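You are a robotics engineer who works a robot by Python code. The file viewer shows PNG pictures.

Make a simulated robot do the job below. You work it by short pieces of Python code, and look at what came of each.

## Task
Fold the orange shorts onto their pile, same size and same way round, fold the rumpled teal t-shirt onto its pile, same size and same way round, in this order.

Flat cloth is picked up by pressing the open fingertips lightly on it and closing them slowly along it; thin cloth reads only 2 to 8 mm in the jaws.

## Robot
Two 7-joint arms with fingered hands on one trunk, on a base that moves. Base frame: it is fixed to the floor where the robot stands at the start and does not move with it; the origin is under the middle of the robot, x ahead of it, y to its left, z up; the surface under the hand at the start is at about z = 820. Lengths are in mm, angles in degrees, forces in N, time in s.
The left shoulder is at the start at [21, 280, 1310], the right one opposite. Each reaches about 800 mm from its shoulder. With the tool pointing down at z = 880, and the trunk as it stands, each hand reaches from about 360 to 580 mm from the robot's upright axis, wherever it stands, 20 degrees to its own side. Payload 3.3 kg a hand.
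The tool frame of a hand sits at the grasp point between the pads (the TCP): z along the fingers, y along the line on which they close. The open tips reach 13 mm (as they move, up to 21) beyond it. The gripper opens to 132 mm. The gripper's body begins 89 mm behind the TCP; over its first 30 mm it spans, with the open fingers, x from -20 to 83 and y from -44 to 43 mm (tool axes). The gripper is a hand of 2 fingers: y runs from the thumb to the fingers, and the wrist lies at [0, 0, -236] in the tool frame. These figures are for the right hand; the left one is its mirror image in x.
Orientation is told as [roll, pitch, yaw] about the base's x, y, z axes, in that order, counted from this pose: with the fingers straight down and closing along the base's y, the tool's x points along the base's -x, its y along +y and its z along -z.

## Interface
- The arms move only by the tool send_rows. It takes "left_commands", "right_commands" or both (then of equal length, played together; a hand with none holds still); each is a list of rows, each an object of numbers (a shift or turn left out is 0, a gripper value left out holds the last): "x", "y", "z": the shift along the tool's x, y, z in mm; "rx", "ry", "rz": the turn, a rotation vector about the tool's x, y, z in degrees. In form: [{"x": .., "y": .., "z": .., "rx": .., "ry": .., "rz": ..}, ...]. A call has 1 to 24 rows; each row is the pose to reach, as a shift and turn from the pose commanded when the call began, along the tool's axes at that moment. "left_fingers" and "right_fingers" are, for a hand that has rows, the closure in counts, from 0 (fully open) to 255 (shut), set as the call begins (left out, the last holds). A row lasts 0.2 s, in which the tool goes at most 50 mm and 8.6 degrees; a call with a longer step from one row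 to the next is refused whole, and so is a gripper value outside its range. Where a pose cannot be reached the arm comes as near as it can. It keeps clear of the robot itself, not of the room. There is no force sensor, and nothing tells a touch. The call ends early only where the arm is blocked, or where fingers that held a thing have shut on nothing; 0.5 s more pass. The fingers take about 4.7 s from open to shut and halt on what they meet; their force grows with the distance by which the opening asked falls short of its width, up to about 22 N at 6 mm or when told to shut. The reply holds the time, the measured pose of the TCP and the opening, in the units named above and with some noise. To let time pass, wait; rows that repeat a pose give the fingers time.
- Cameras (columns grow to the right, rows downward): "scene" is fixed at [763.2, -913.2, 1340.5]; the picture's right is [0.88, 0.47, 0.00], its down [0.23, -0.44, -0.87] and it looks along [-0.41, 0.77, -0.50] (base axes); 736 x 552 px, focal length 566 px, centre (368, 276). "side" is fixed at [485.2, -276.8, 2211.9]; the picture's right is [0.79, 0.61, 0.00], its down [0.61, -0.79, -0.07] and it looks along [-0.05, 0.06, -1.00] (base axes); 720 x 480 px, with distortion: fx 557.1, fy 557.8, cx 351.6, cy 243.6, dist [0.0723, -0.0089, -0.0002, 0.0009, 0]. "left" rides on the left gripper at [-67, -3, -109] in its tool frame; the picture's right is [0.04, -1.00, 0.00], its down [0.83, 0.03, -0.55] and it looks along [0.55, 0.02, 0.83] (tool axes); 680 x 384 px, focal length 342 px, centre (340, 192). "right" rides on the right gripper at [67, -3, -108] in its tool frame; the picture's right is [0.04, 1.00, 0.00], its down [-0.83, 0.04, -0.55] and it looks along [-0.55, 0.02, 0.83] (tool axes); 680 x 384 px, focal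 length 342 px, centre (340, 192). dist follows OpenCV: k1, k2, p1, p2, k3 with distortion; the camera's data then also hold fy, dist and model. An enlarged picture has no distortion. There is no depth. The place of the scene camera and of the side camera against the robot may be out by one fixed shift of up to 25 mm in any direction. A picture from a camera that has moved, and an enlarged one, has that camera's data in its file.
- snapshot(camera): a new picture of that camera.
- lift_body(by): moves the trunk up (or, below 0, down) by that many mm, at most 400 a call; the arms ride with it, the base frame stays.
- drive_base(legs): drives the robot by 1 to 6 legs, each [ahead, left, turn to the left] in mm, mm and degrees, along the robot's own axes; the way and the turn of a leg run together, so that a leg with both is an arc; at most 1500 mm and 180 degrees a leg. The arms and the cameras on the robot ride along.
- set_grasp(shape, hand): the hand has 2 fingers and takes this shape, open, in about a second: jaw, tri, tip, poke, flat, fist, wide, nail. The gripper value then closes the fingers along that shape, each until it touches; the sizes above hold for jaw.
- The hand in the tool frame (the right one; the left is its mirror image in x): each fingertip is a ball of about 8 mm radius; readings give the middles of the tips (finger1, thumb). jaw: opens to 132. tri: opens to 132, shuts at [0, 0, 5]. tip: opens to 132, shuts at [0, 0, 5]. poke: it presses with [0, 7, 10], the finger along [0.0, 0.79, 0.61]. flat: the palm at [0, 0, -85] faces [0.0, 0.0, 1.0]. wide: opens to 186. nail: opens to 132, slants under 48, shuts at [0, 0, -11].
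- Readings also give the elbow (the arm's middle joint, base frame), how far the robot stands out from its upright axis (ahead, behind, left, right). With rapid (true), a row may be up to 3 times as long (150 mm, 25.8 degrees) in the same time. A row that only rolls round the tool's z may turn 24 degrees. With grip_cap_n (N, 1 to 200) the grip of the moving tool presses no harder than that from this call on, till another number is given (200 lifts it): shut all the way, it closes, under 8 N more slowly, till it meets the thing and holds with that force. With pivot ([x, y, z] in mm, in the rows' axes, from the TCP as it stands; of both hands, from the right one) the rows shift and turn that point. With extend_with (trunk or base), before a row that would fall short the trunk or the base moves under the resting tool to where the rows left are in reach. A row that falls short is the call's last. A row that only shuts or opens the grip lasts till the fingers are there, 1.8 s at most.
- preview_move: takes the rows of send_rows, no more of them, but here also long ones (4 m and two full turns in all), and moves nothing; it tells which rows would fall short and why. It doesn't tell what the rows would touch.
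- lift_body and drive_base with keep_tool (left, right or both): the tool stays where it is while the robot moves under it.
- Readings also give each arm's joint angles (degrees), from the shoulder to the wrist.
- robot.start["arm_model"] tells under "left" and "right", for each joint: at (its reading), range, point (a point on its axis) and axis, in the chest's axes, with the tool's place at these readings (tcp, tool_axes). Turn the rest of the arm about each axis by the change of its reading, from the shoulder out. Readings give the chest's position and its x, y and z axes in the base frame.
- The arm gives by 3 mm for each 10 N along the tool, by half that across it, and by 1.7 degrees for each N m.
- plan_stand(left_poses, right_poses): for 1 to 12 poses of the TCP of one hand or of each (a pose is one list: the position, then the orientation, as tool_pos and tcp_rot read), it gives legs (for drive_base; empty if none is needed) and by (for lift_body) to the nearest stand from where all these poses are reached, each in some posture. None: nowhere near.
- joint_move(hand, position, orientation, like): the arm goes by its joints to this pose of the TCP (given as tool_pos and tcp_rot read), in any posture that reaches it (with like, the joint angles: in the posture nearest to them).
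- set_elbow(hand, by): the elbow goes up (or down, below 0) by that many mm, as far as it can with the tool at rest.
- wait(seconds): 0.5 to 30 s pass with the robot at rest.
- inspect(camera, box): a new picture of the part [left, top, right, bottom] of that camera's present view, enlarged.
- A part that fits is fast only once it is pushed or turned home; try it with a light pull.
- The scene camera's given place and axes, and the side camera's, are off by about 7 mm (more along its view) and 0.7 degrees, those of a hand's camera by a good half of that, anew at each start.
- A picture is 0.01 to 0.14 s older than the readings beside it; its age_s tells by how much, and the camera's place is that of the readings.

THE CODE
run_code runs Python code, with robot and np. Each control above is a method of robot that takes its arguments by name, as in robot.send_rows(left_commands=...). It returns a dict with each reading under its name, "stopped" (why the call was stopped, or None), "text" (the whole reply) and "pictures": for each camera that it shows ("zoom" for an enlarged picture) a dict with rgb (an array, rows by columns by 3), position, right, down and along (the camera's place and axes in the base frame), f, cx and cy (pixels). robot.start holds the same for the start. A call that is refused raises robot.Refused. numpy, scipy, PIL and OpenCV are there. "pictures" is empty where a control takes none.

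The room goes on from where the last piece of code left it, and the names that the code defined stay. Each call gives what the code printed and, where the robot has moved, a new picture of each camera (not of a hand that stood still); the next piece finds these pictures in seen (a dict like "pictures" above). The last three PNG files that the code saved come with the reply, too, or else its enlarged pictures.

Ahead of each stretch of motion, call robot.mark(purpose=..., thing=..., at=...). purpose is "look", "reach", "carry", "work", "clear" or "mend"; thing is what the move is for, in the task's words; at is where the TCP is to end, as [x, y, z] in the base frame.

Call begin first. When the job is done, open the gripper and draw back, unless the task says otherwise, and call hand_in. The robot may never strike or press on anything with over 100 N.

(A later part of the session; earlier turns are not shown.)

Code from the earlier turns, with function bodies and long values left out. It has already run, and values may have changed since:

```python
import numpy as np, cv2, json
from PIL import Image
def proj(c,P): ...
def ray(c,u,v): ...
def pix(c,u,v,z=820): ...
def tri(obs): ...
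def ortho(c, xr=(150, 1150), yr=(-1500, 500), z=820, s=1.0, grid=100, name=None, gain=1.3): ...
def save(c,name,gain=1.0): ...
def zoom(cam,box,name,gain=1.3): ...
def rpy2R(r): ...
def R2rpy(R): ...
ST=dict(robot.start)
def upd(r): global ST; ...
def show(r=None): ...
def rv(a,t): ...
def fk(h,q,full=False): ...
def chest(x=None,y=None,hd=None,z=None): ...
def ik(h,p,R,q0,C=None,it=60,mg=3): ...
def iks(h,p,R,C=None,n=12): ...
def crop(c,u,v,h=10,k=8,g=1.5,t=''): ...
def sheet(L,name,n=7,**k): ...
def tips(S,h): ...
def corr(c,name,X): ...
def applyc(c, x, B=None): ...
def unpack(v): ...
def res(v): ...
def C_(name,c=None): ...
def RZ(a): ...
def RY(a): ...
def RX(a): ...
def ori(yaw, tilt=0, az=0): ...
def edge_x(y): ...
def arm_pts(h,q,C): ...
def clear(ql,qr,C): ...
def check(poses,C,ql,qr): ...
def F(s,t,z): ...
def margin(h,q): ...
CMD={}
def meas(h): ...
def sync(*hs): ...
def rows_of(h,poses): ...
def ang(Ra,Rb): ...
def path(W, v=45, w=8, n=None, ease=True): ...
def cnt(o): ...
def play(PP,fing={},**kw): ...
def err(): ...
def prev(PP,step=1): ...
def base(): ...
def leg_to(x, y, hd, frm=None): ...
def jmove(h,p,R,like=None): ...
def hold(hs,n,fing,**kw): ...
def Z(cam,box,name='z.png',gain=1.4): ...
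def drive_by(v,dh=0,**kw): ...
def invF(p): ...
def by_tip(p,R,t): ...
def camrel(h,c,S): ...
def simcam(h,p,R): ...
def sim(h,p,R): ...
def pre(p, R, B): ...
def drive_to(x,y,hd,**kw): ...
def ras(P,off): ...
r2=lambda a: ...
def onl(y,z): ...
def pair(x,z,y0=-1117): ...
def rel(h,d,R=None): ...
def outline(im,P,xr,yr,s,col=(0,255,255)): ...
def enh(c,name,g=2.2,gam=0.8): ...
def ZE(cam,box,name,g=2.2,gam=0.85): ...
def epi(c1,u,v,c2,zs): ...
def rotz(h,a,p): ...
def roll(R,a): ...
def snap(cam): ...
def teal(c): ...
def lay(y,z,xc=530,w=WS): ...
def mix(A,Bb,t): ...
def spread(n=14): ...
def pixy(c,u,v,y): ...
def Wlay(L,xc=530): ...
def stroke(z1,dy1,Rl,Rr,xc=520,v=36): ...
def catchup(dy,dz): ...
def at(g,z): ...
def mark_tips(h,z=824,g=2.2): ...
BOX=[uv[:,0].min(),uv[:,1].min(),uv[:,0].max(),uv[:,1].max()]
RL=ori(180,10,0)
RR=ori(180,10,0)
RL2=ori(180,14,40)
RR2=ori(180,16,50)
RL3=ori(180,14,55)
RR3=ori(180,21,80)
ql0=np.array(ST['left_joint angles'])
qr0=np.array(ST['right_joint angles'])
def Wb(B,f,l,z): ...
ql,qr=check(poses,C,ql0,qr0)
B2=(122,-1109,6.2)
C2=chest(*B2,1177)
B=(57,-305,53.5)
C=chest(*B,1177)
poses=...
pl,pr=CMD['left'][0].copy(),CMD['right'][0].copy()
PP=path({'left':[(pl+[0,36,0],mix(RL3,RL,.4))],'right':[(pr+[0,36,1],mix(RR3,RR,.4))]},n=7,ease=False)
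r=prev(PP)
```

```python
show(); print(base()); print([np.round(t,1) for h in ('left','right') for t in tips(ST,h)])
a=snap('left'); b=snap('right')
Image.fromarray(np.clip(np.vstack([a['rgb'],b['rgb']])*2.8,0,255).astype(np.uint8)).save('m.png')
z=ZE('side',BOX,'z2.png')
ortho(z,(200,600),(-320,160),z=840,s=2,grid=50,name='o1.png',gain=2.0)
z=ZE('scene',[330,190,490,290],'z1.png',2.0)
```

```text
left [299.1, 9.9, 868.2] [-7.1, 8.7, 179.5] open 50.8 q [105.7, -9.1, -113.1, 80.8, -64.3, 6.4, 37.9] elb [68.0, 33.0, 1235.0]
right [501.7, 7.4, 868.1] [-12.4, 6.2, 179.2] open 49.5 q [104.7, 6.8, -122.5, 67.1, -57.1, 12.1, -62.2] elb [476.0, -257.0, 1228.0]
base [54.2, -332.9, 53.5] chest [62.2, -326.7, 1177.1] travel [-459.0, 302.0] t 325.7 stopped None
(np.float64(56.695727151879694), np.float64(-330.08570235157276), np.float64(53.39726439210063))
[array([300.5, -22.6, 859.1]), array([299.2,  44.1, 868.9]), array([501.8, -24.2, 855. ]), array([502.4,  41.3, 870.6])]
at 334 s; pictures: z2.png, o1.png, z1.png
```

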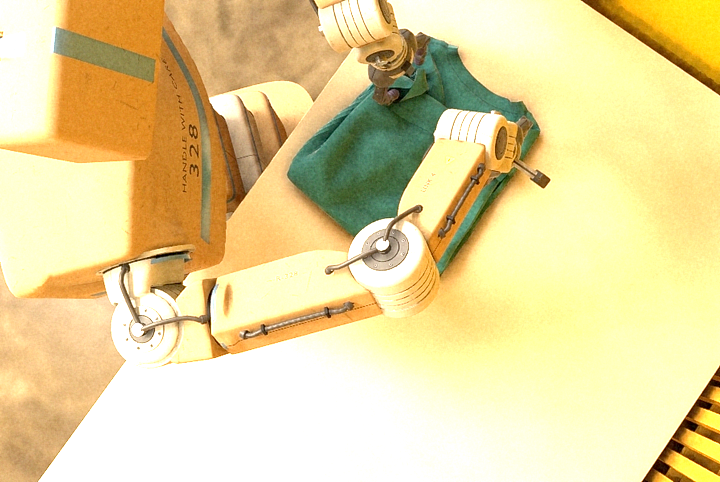

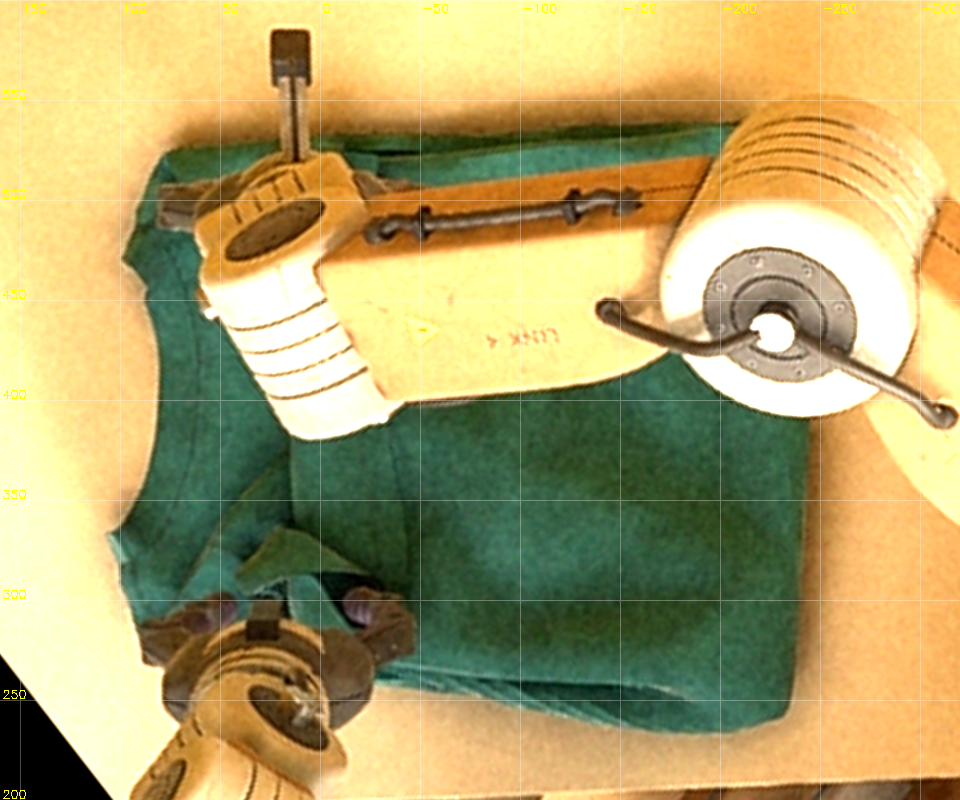

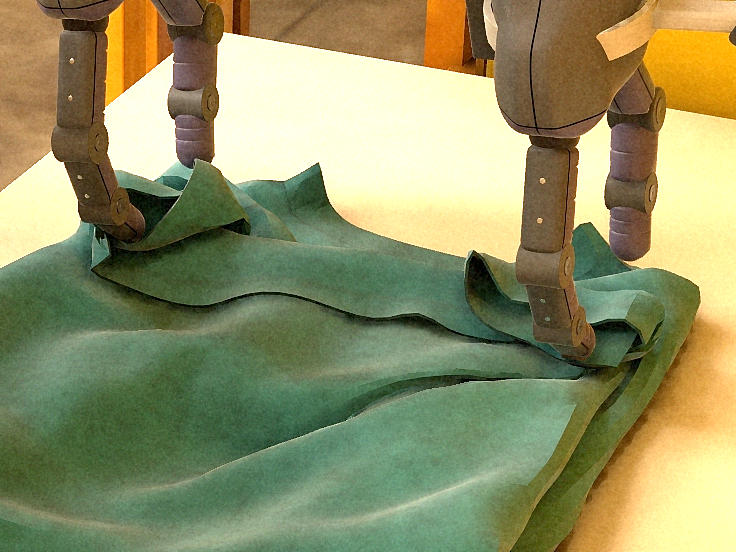

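```python
robot.mark(purpose='work',thing='teal t-shirt',at=[298.0,90.0,880.0])
pl,pr=CMD['left'][0].copy(),CMD['right'][0].copy()
PP=path({'left':[(pl+[-1,35,1],RL3),(pl+[-3,82,8],ori(180,16,70))],'right':[(pr+[1,35,2],ori(180,17,78)),(pr+[3,82,10],ori(180,21,84))]},v=14)
r=prev(PP)
if 'every row' in r['text']:
    play(PP); err()
    z=ZE('side',BOX,'z2.png')
    ortho(z,(200,600),(-320,160),z=840,s=2,grid=50,name='o1.png',gain=2.0)
    z=ZE('scene',[330,180,510,290],'z1.png',2.0)
```

```text
every row is in reach
left fingertips at the last pose, as now bent (base frame): [[297.0, 62.0, 863.0], [296.0, 127.0, 882.0]]
right fingertips at the last pose, as now bent (base frame): [[505.0, 60.0, 861.0], [504.0, 122.0, 886.0]]
left pos [296.2  92.5 876.3] err [ 0.3  0.5 -0.2] 0.4 open 50.5 [[0.3, 33.4, 5.2], [-0.1, -34.0, 3.5]] q [ 107  -10 -120   70  -66    9   28]
right pos [504.7  88.3 877.5] err [ 0.1  1.5 -0.3] 0.2 open 49.5 [[-0.9, 33.7, 6.0], [0.5, -33.6, 4.9]] q [  99   -3 -126   40  -48   24  -70]
at 339 s; pictures: scene, right, left, side, z2.png, o1.png, z1.png
```

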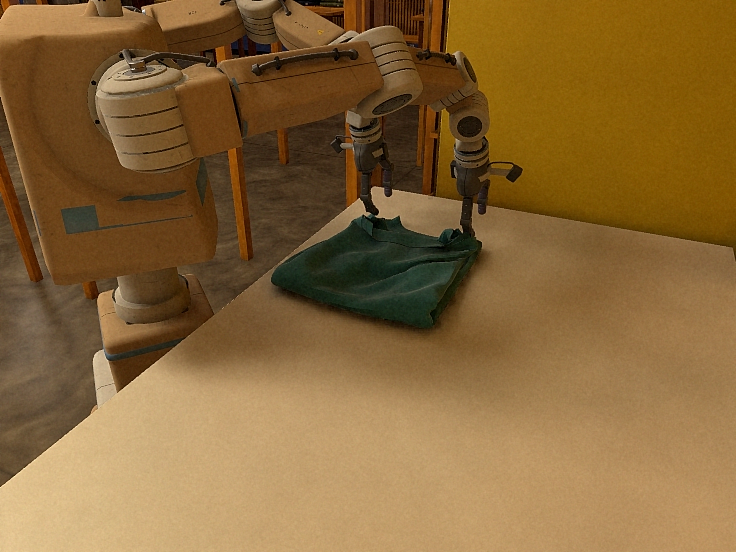

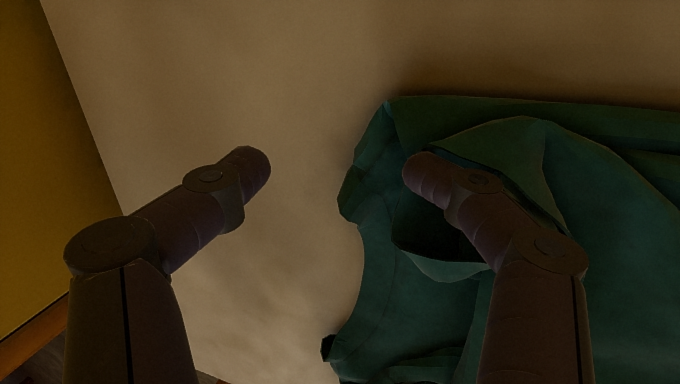

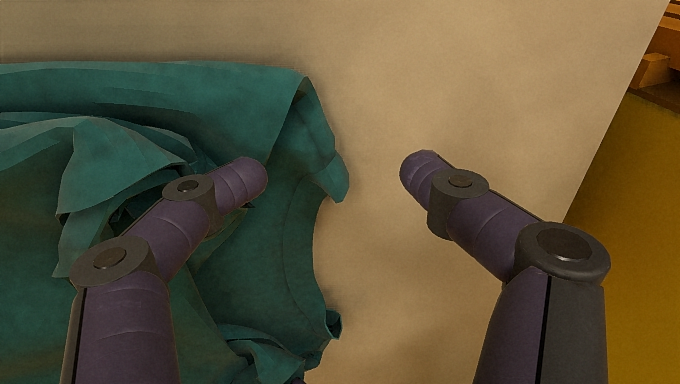

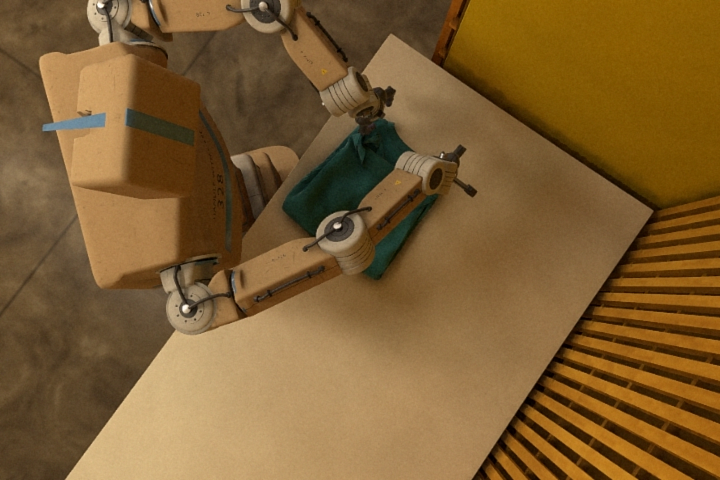

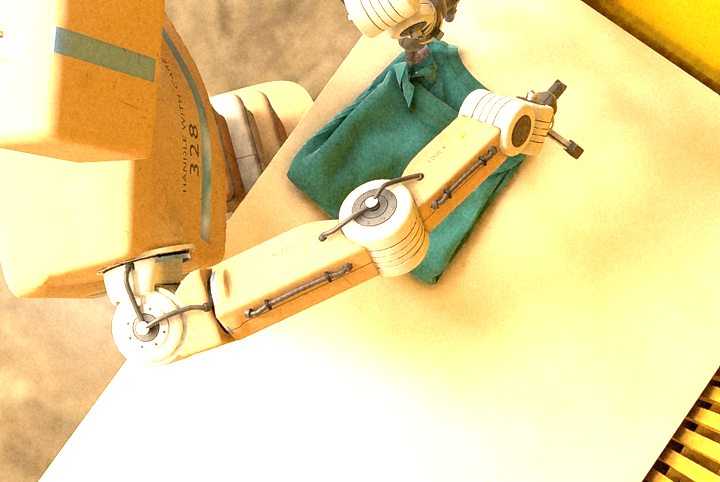

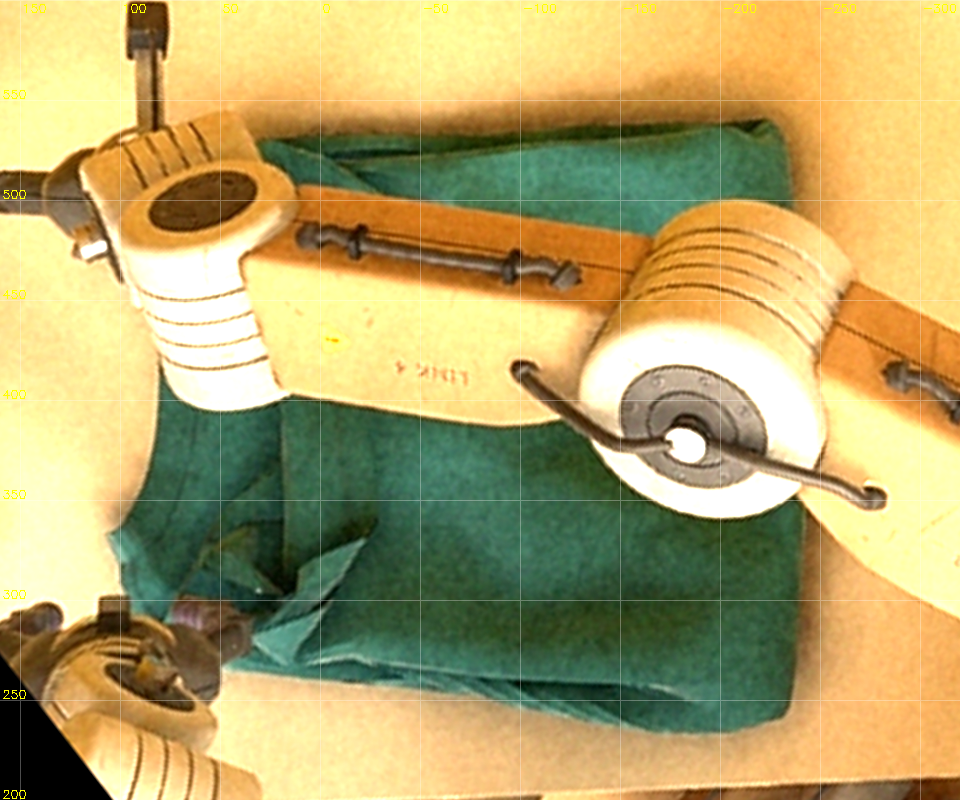

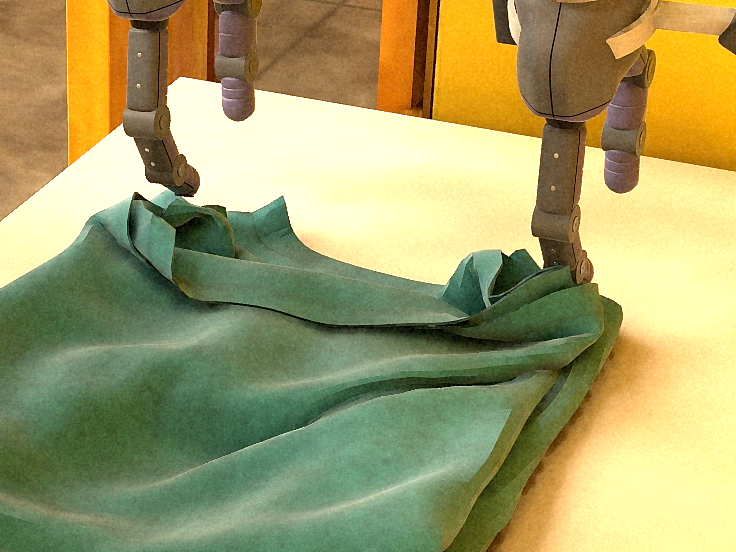

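```python
zs=ZE('scene',[345,205,467,296],'z1.png',2.2)
c=snap('side'); uv=proj(c,np.array([[450,70,850],[270,70,850],[450,-90,850],[270,-90,850]],float))
zt=ZE('side',[uv[:,0].min(),uv[:,1].min(),uv[:,0].max(),uv[:,1].max()],'z2.png',2.8)
a=snap('left'); b=snap('right')
Image.fromarray(np.clip(np.vstack([a['rgb']*2.6,b['rgb']*3.6]),0,255).astype(np.uint8)).save('m.png')
```

```text
at 341 s; pictures: z1.png, z2.png, m.png
```

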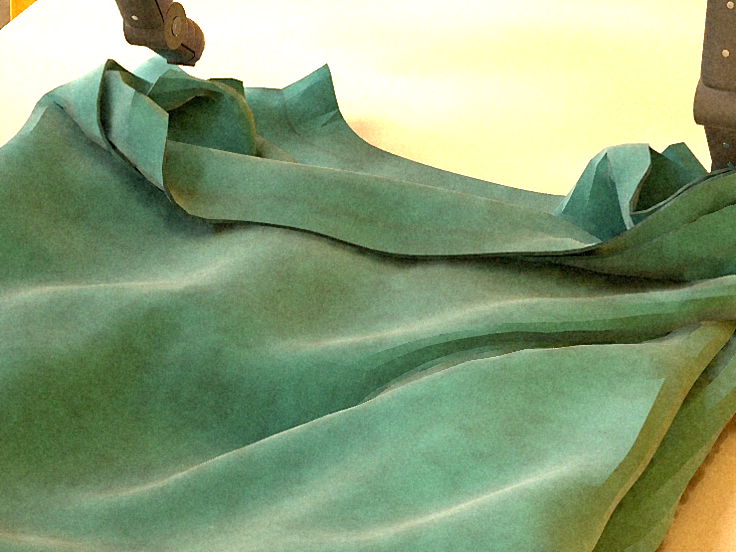

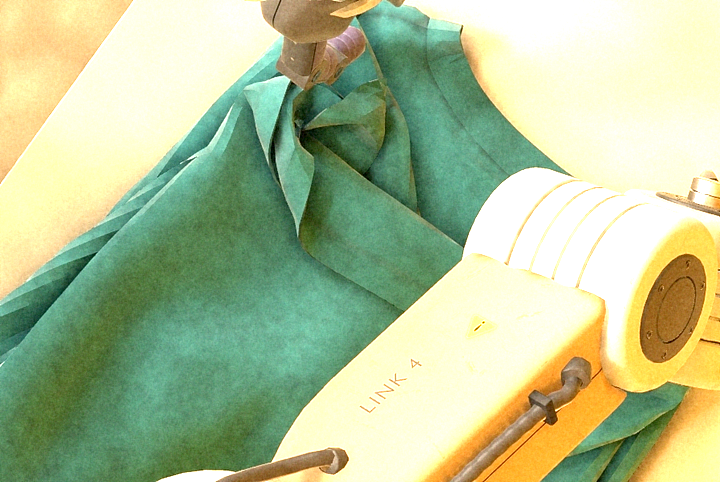

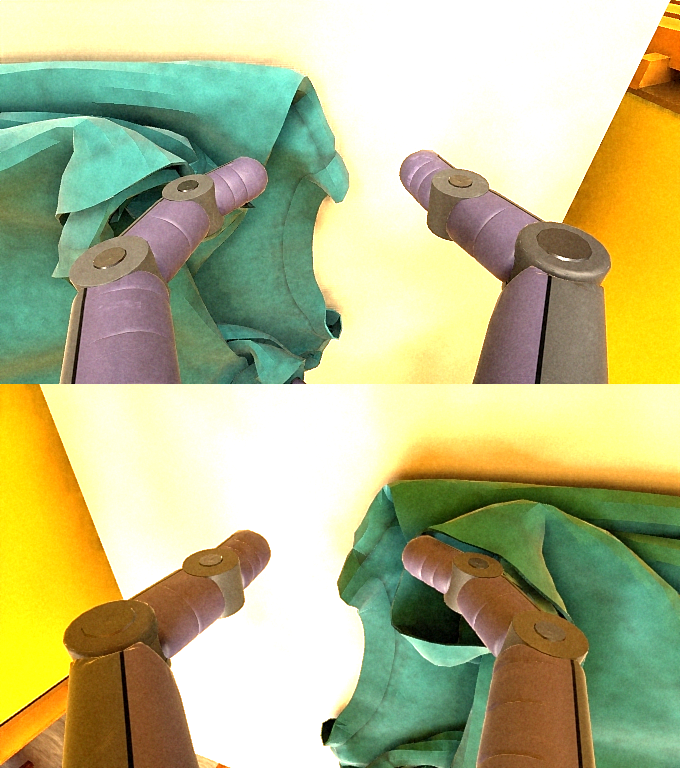

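```python
print(tri([(zs,110,60),(zt,245,88)])); print(tri([(zs,190,213),(zt,303,245)])); print(tri([(zs,243,80),(zt,383,82)])); print(tri([(zs,327,64),(zt,462,26)]))
print('edge side',pix(zt,350,281,852),pix(zt,400,308,852),' crease',pix(zt,400,205,850),pix(zt,460,245,850))
for u,v in ((280,226),(400,254),(480,255),(560,253)):
    print(u,v,[pix(zs,u,v,z) for z in (840,850,860)])
for u,v in ((400,180),(560,215)):
    print('crease',u,v,[pix(zs,u,v,z) for z in (840,850,860)])
```

```text
(array([283.3,  15.1, 870.8]), [array([-31.5,  -1.9]), array([21.5,  4.7])])
(array([342.3, -26.7, 845.2]), [array([-10.1,  -0.3]), array([6.5, 1.4])])
(array([323. ,  58. , 853.9]), [array([-3.1,  0. ]), array([2.1, 0.4])])
(array([334.2, 106. , 843.2]), [array([-0.2,  0.1]), array([ 0.1, -0. ])])
edge side [368.9 -29.3 852. ] [396. -25. 852.]  crease [365.1  15.5 850. ] [400.   17.7 850. ]
280 226 [array([370.7, -11.1, 840. ]), array([378.9, -29.2, 850. ]), array([387.1, -47.3, 860. ])]
400 254 [array([413. , -11.3, 840. ]), array([420.3, -29.4, 850. ]), array([427.6, -47.5, 860. ])]
480 255 [array([ 4.358e+02, -1.000e-01,  8.400e+02]), array([442.7, -18.4, 850. ]), array([449.5, -36.8, 860. ])]
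560 253 [array([457.9,  13.1, 840. ]), array([464.3,  -5.6, 850. ]), array([470.7, -24.2, 860. ])]
crease 400 180 [array([391.7,  38.2, 840. ]), array([399.4,  19.1, 850. ]), array([ 4.072e+02, -1.000e-01,  8.600e+02])]
crease 560 215 [array([448.1,  38.5, 840. ]), array([454.8,  19.4, 850. ]), array([4.614e+02, 2.000e-01, 8.600e+02])]
at 341 s; pictures: none, as the robot has not moved
```

```python
ql0=np.array(ST['left_joint angles']); qr0=np.array(ST['right_joint angles'])
RS=ori(180,22,90); tp=np.array([0,36.5,5.])
PL=(np.array([290,45,915.]),ori(180,14,15))
Wr=[by_tip((480,20,900),RS,tp),by_tip((436,-62,880),RS,tp),by_tip((432,-58,847),RS,tp)]
Wl=[rel('left',(-2,-10,25)),PL,PL]
S=[by_tip((432,0,847),RS,tp),by_tip((428,45,855),RS,tp),by_tip((424,85,860),RS,tp)]
check([(a[0],a[1],b[0],b[1]) for a,b in zip(Wl+[PL]*3,Wr+S)],chest(),ql0,qr0)
PP=path({'left':Wl,'right':Wr},v=30); r=prev(PP)
if 'every row' in r['text']:
    play(PP,{'right':cnt(56)}); err(); print(np.round(tips(ST,'right'),1))
    zs=ZE('scene',[345,205,467,296],'z1.png',2.2)
```

```text
[0. 0. 0. 0.] [ 110  -11 -118   70  -68   11   28] [ 106   10 -115   66  -53   13  -64] [105.  46.  87. 122.]
[0. 0. 0. 0.] [ 109    2 -109   85  -63    9   32] [ 106   23 -111   99  -56   -4  -50] [ 85.  68. 115. 116.]
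[0. 0. 0. 0.] [ 109    2 -109   85  -63    9   32] [ 102   21 -113   97  -53   -7  -51] [ 85.  68. 114.  83.]
[0. 0. 0. 0.] [ 109    2 -109   85  -63    9   32] [ 100   11 -113   78  -52    1  -57] [66. 68. 92. 83.]
[0. 0. 0. 0.] [ 109    2 -109   85  -63    9   32] [  99    1 -114   60  -52    9  -61] [59. 68. 73. 91.]
[0. 0. 0. 0.] [ 109    2 -109   85  -63    9   32] [  97  -12 -121   34  -51   22  -67] [62. 68. 54. 96.]
every row is in reach
left fingertips at the last pose, as now bent (base frame): [[291.0, 13.0, 908.0], [290.0, 80.0, 913.0]]
right fingertips at the last pose, as now bent (base frame): [[432.0, -52.0, 848.0], [432.0, 9.0, 874.0]]
left pos [289.7  45.5 914.8] err [-0.3  0.5 -0.2] 0.2 open 50.5 [[0.3, 33.4, 5.2], [-0.1, -34.0, 3.5]] q [ 109    3 -109   87  -63    8   33]
right pos [432.  -23.7 866. ] err [0.  2.3 0.7] 0.2 open 55.4 [[-0.3, 35.4, 6.2], [0.2, -37.3, 4.8]] q [ 103   20 -114   97  -52   -6  -50]
[[431.7 -54.3 847.1]
 [432.2  12.7 875.4]]
at 345 s; pictures: scene, right, left, side, z1.png
```

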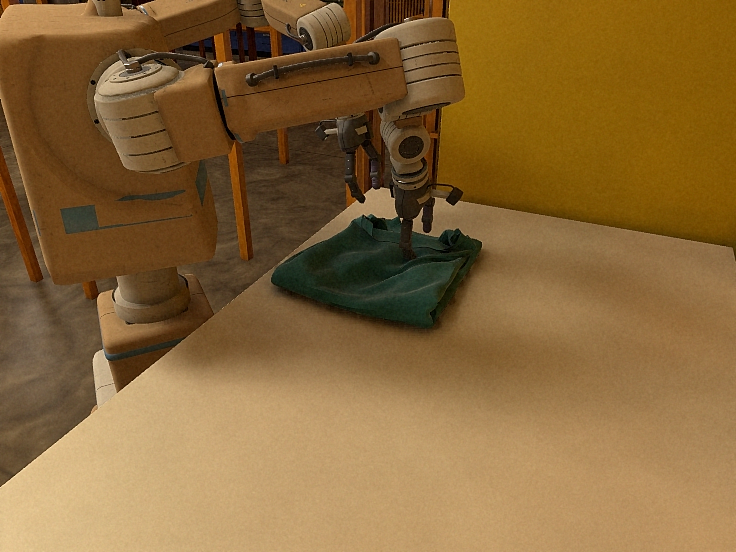

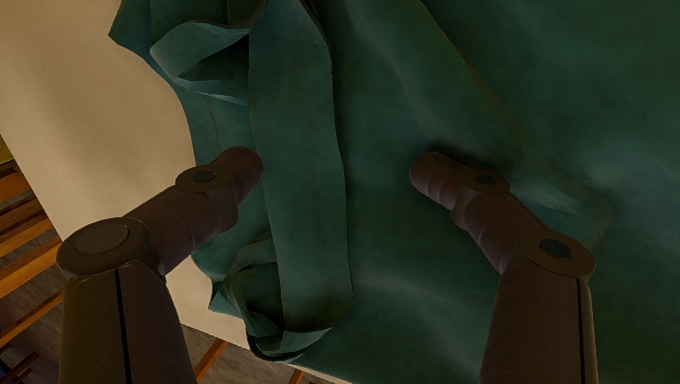

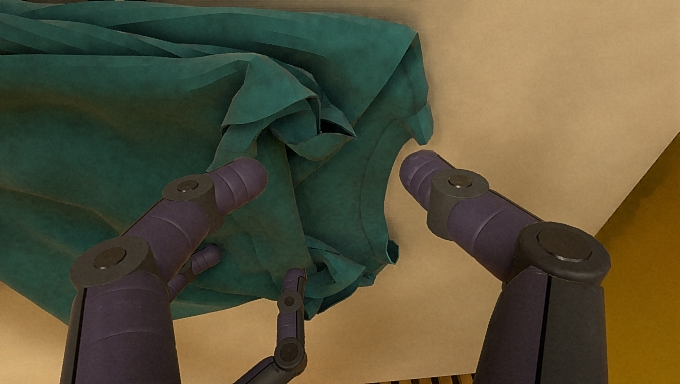

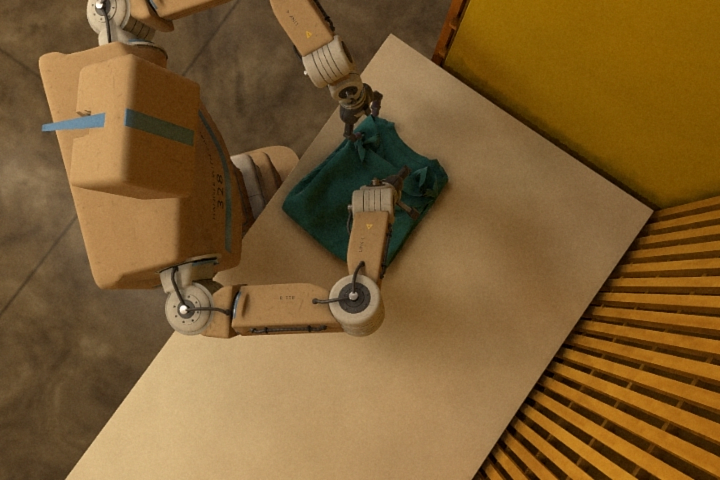

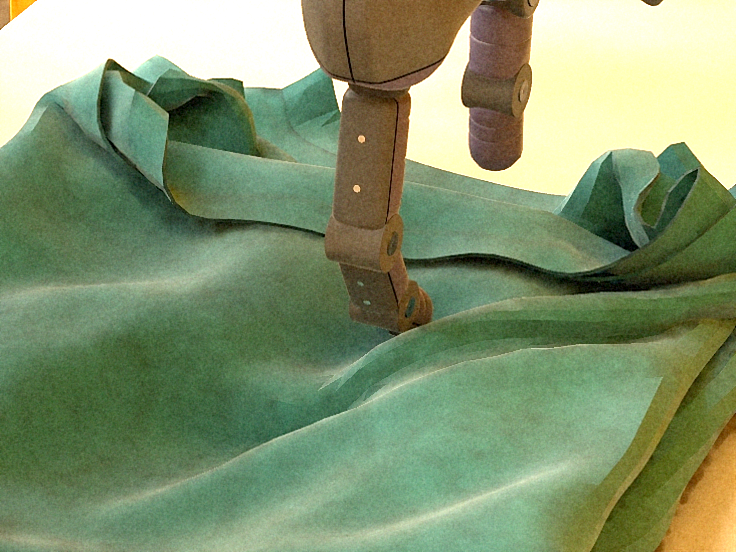

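```python
S=[by_tip((428,-30,844),RS,tp),by_tip((426,-5,845),RS,tp),by_tip((424,15,852),RS,tp)]
PP=path({'right':S},v=14); play(PP); print(np.round(tips(ST,'right'),1))
zs=ZE('scene',[345,195,467,286],'z1.png',2.2)
```

```text
[[423.3  17.6 852.3]
 [423.7  85.6 880.2]]
at 348 s; pictures: scene, right, side, z1.png
```

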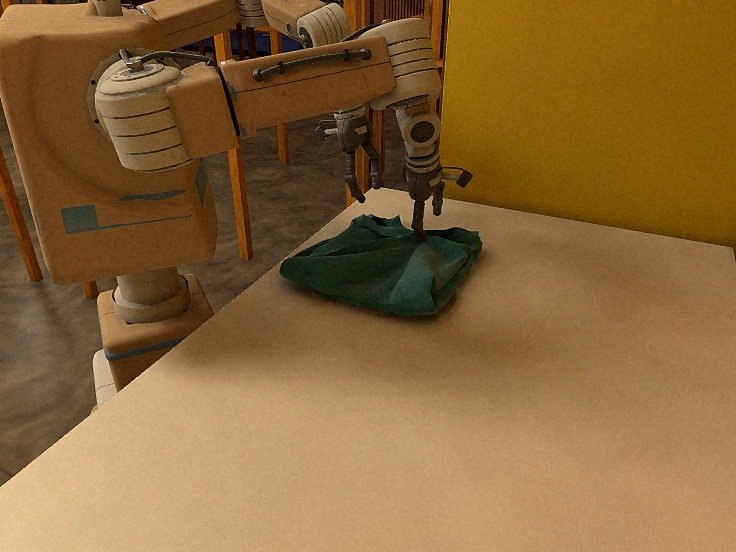

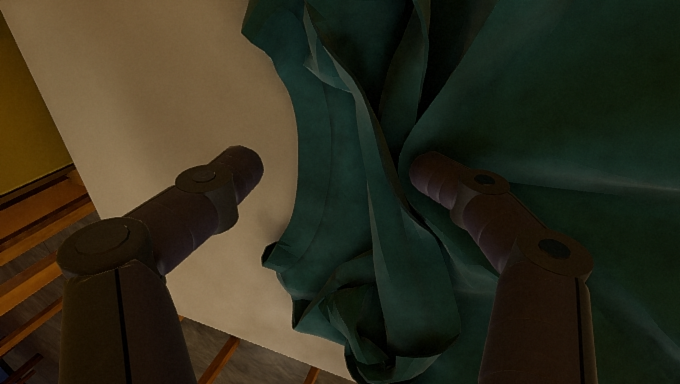

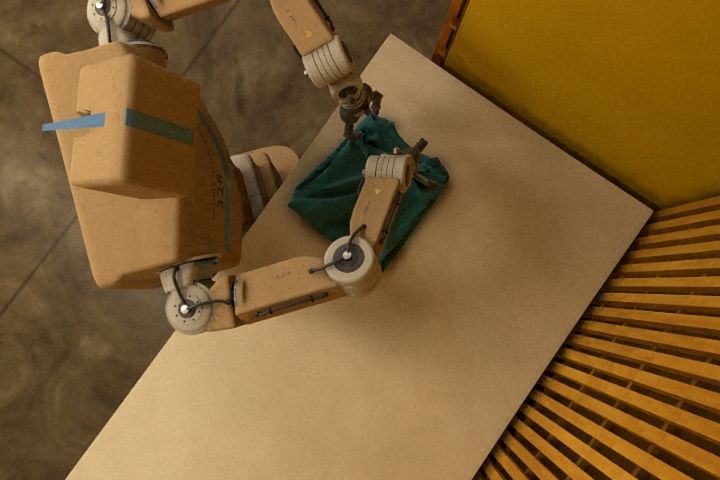

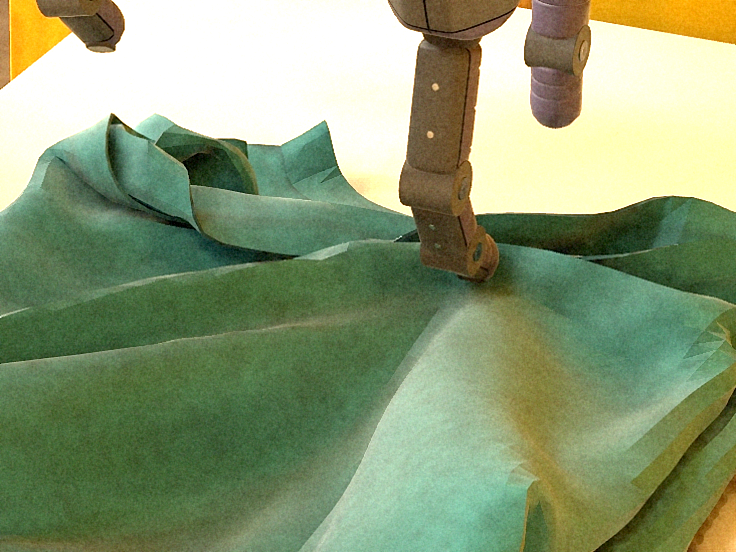

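```python
z=ZE('side',BOX,'z2.png')
ortho(z,(200,600),(-320,160),z=840,s=2,grid=50,name='o1.png',gain=2.0)
zs=ZE('scene',[260,170,500,350],'z1.png',2.0)
a=snap('left'); b=snap('right')
Image.fromarray(np.clip(np.vstack([a['rgb']*2.6,b['rgb']*3.6]),0,255).astype(np.uint8)).save('m.png')
```

```text
at 355 s; pictures: o1.png, z1.png, m.png
```

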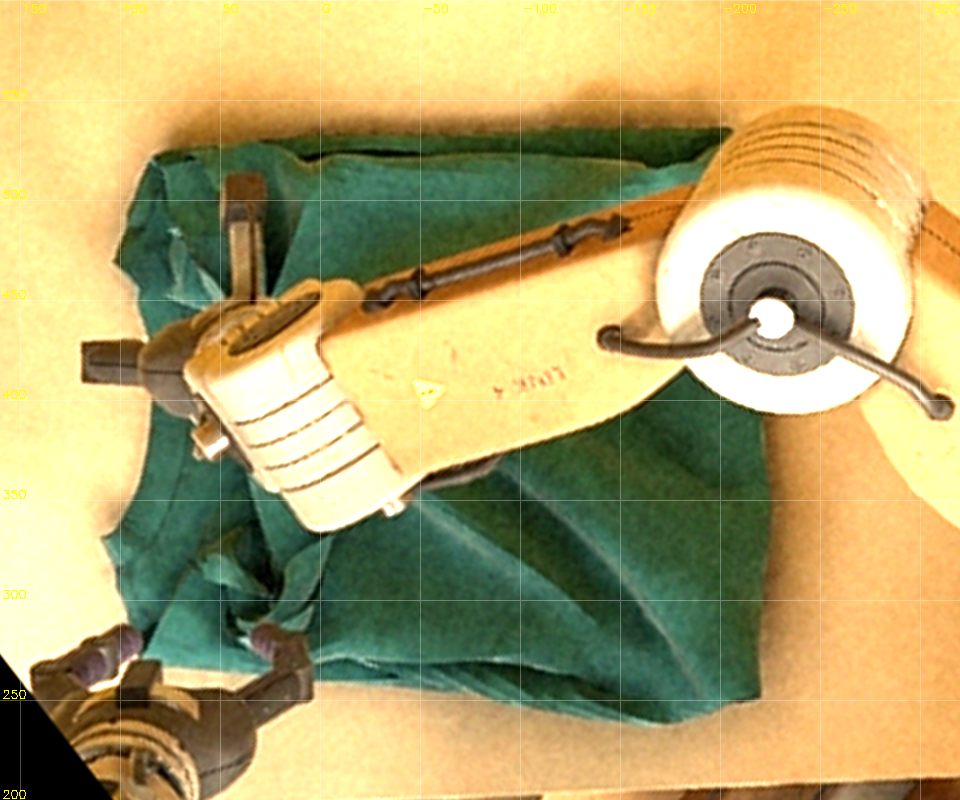

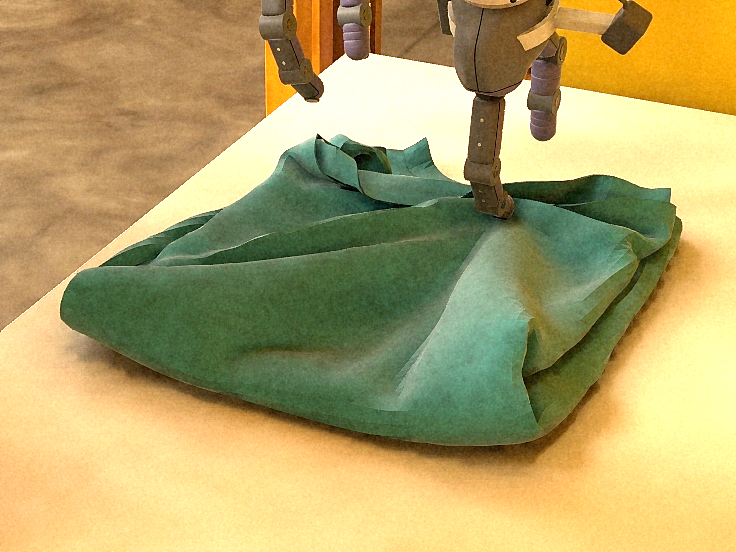

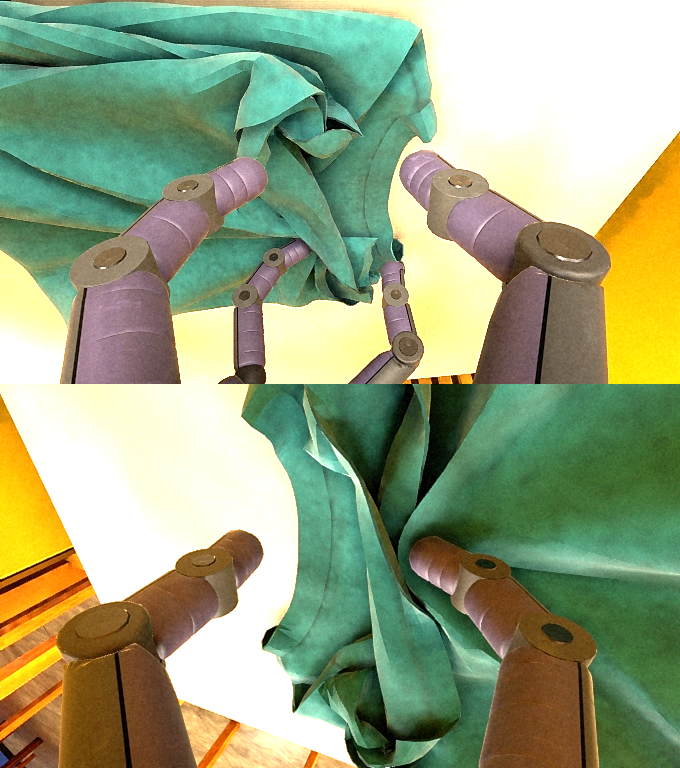

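```python
robot.mark(purpose='mend',thing='teal t-shirt',at=[430.0,-8.0,866.0])
S=[by_tip((427,-10,848),RS,tp),by_tip((431,-42,846),RS,tp)]
PP=path({'right':S},v=14); play(PP); print(np.round(tips(ST,'right'),1))
z=ZE('side',BOX,'z2.png')
ortho(z,(200,600),(-320,160),z=840,s=2,grid=50,name='o1.png',gain=2.0)
zs=ZE('scene',[260,170,500,350],'z1.png',2.0)
```

```text
[[430.6 -39.6 846. ]
 [431.   28.3 874.2]]
at 357 s; pictures: scene, right, side, z2.png, o1.png, z1.png
```

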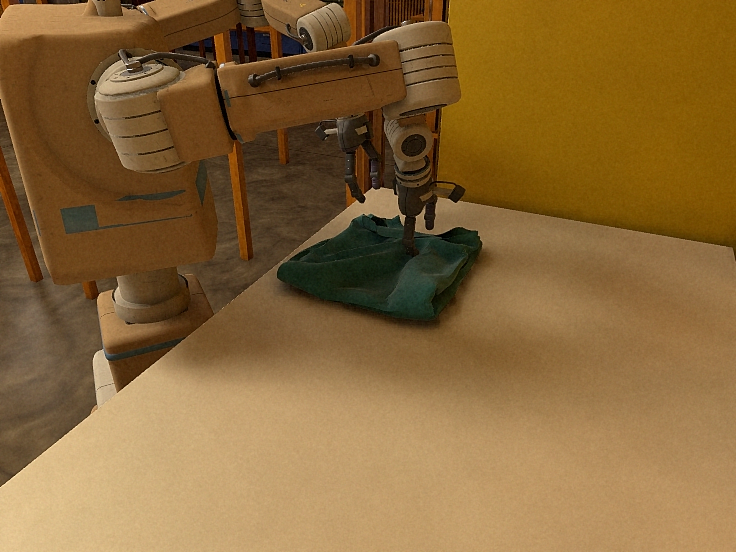

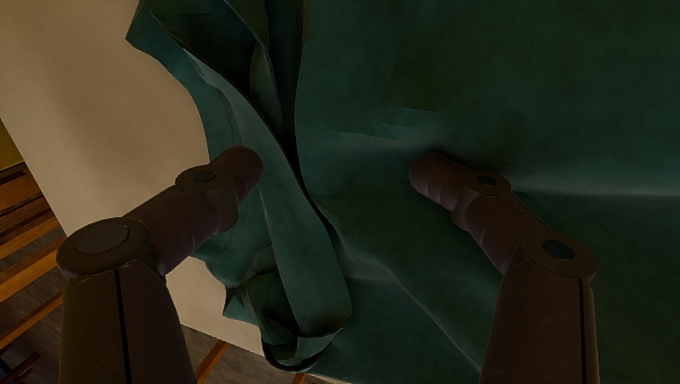

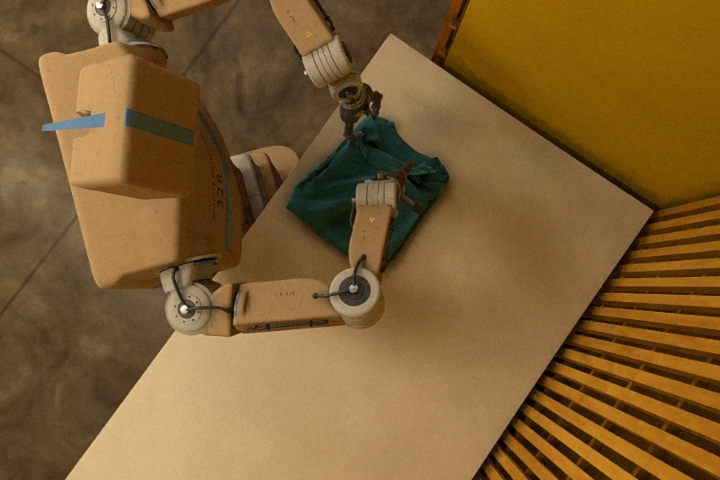

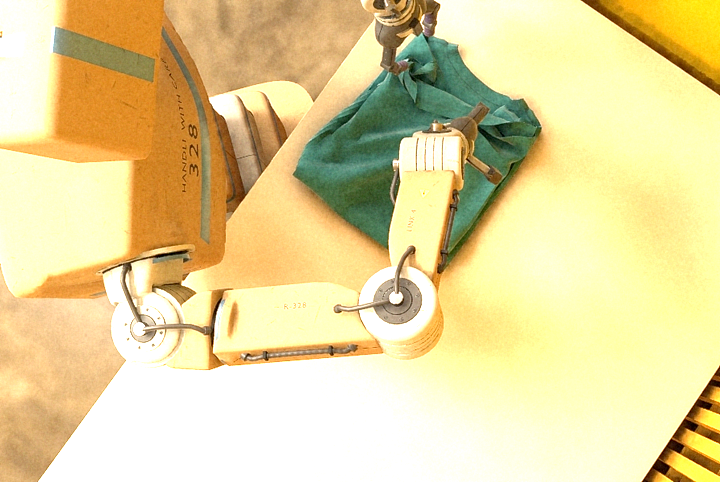

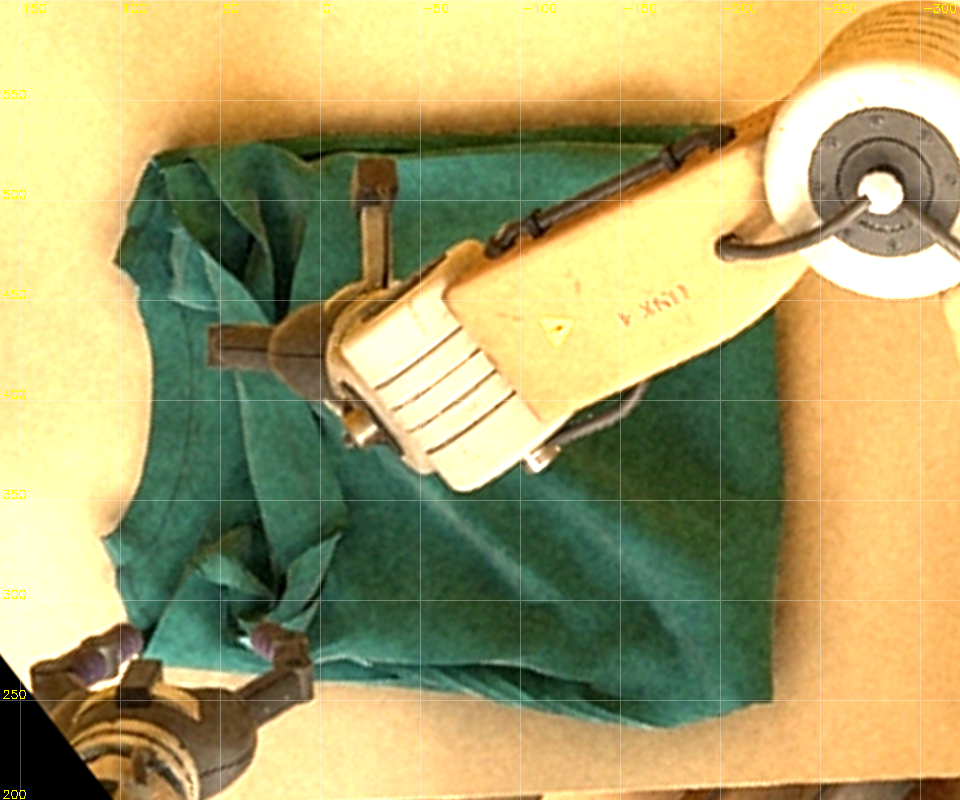

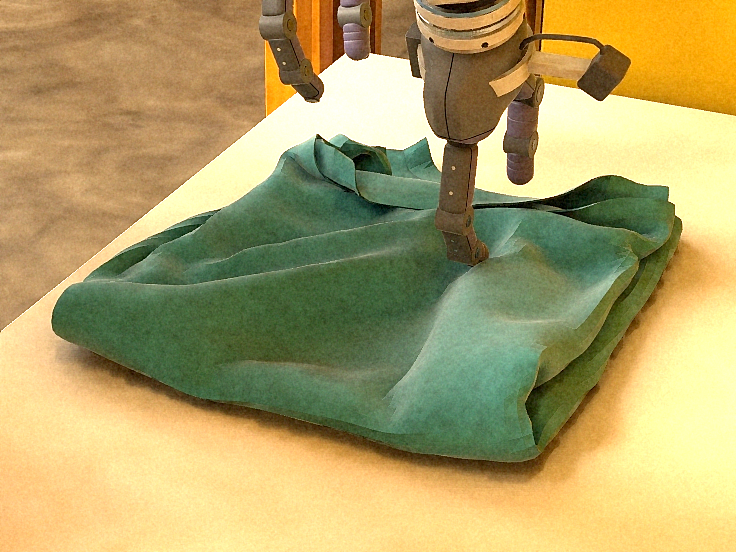

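```python
ql0=np.array(ST['left_joint angles']); qr0=np.array(ST['right_joint angles'])
robot.mark(purpose='work',thing='teal t-shirt',at=[312.0,110.0,874.0])
LS=ori(180,21,72); tl=np.array([0,33.4,5.2])
PR=(np.array([505,35,915.]),ori(180,8,40))
Wl=[by_tip((305,-20,902),LS,tl),by_tip((314,-42,880),LS,tl),by_tip((314,-38,861),LS,tl),by_tip((314,20,861),LS,tl),by_tip((312,82,858),LS,tl)]
Wr=[rel('right',(5,-2,35)),(np.array([480,15,915.]),mix(RS,PR[1],.6)),PR,PR,PR]
check([(a[0],a[1],b[0],b[1]) for a,b in zip(Wl,Wr)],chest(),ql0,qr0)
P1=path({'left':Wl[:3],'right':Wr[:3]},v=28); r=prev(P1)
if 'every row' in r['text']:
    play(P1); print(np.round(tips(ST,'left'),1))
    zs=ZE('scene',[320,190,440,280],'z1.png',2.2)
```

```text
[0. 0. 0. 0.] [ 113  -20 -112   77  -75    7   42] [ 106   20 -112   94  -55   -1  -51] [ 55.  29. 108. 117.]
[6. 1. 0. 0.] [ 105  -20 -105   75  -81   -3   41] [ 108    5 -118   64  -63   18  -64] [ 69.  37.  75. 115.]
[5. 1. 2. 0.] [ 101  -20 -106   72  -81   -6   39] [ 103  -15 -144   28  -62   47  -73] [25. 40. 51. 96.]
[0. 0. 2. 0.] [ 101  -17 -109   65  -78   -4   29] [ 103  -15 -144   28  -62   47  -73] [27. 45. 51. 95.]
[0. 0. 2. 0.] [ 100  -13 -113   57  -73   -1   18] [ 103  -15 -144   28  -62   47  -73] [41. 51. 51. 92.]
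left hand would fall short: row 3, 4, 5, 6, 7 (row 3: the arm would meet the robot's body; short by 4.0 mm and 2.0 degrees; no clear posture reaches the last pose from here; it does with the base -71.0 mm ahead and -71.0 to the left; it does with the tool turned by [11.0, -10.0, -2.0] degrees about the base axes; with extend_with the robot looks for a place from which the rows are in reach)
left fingertips at the last pose, as now bent (base frame): [[314.0, -37.0, 862.0], [312.0, 26.0, 885.0]]
right fingertips at the last pose, as now bent (base frame): [[505.0, 2.0, 907.0], [505.0, 74.0, 914.0]]
at 357 s; pictures: scene, side
```

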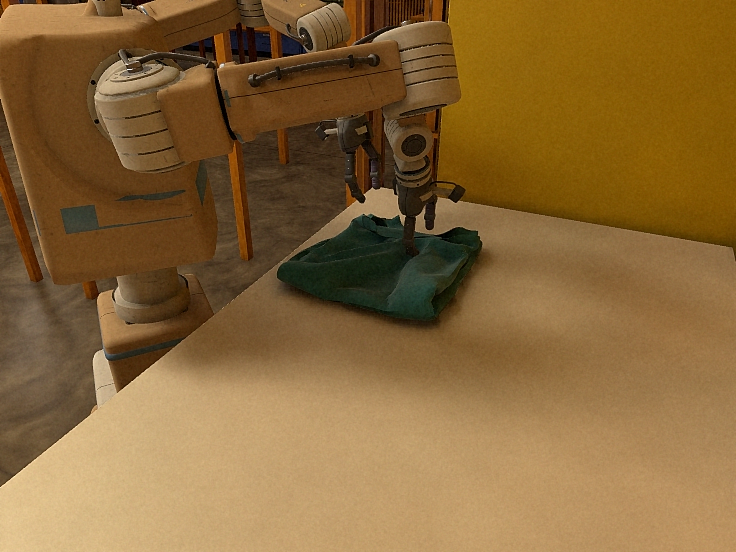

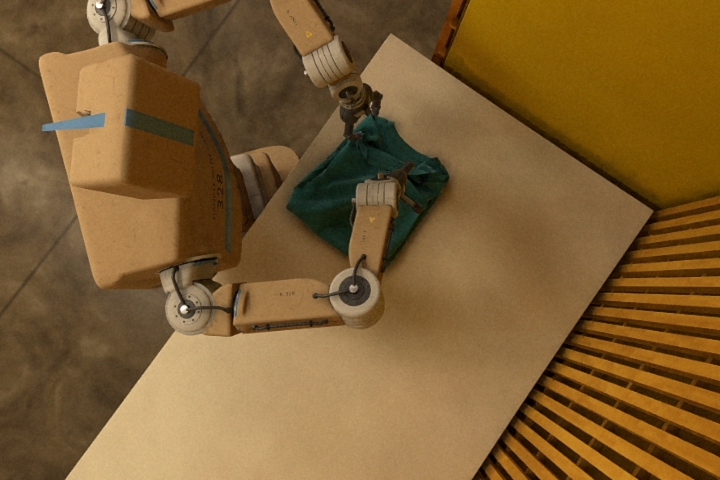

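```python
LS=ori(180,23,42)
PR=(np.array([505,0,915.]),ori(180,10,50))
Wl=[by_tip((305,-15,902),LS,tl),by_tip((314,-40,880),LS,tl),by_tip((314,-36,861),LS,tl),by_tip((314,20,861),LS,tl),by_tip((312,82,858),LS,tl)]
Wr=[rel('right',(5,-2,35)),(np.array([480,-3,915.]),mix(RS,PR[1],.6)),PR,PR,PR]
check([(a[0],a[1],b[0],b[1]) for a,b in zip(Wl,Wr)],chest(),ql0,qr0)
P1=path({'left':Wl[:3],'right':Wr[:3]},v=28); r=prev(P1)
if 'every row' in r['text']:
    play(P1); print(np.round(tips(ST,'left'),1))
    zs=ZE('scene',[320,190,440,280],'z1.png',2.2)
```

```text
[0. 0. 0. 0.] [ 111   -6 -109   93  -67   -5   47] [ 106   20 -112   94  -55   -1  -51] [ 58.  50. 108. 117.]
[0. 0. 0. 0.] [ 108  -11 -110   91  -67   -7   49] [ 109   11 -116   75  -62   13  -60] [ 90.  46.  86. 110.]
[0. 0. 0. 0.] [ 106  -12 -112   90  -65   -9   48] [ 109    3 -122   58  -66   22  -68] [114.  49.  71.  91.]
[0. 0. 0. 0.] [ 105   -6 -115   86  -61   -7   39] [ 109    3 -122   58  -66   22  -68] [117.  59.  71.  91.]
[0. 0. 0. 0.] [ 104   -1 -118   78  -56   -4   27] [ 109    3 -122   58  -66   22  -68] [137.  69.  71.  88.]
every row is in reach
left fingertips at the last pose, as now bent (base frame): [[314.0, -35.0, 861.0], [311.0, 30.0, 880.0]]
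right fingertips at the last pose, as now bent (base frame): [[505.0, -33.0, 906.0], [505.0, 39.0, 915.0]]
[[314.3 -35.8 860.4]
 [311.   28.8 879.6]]
at 360 s; pictures: scene, right, left, side, z1.png
```

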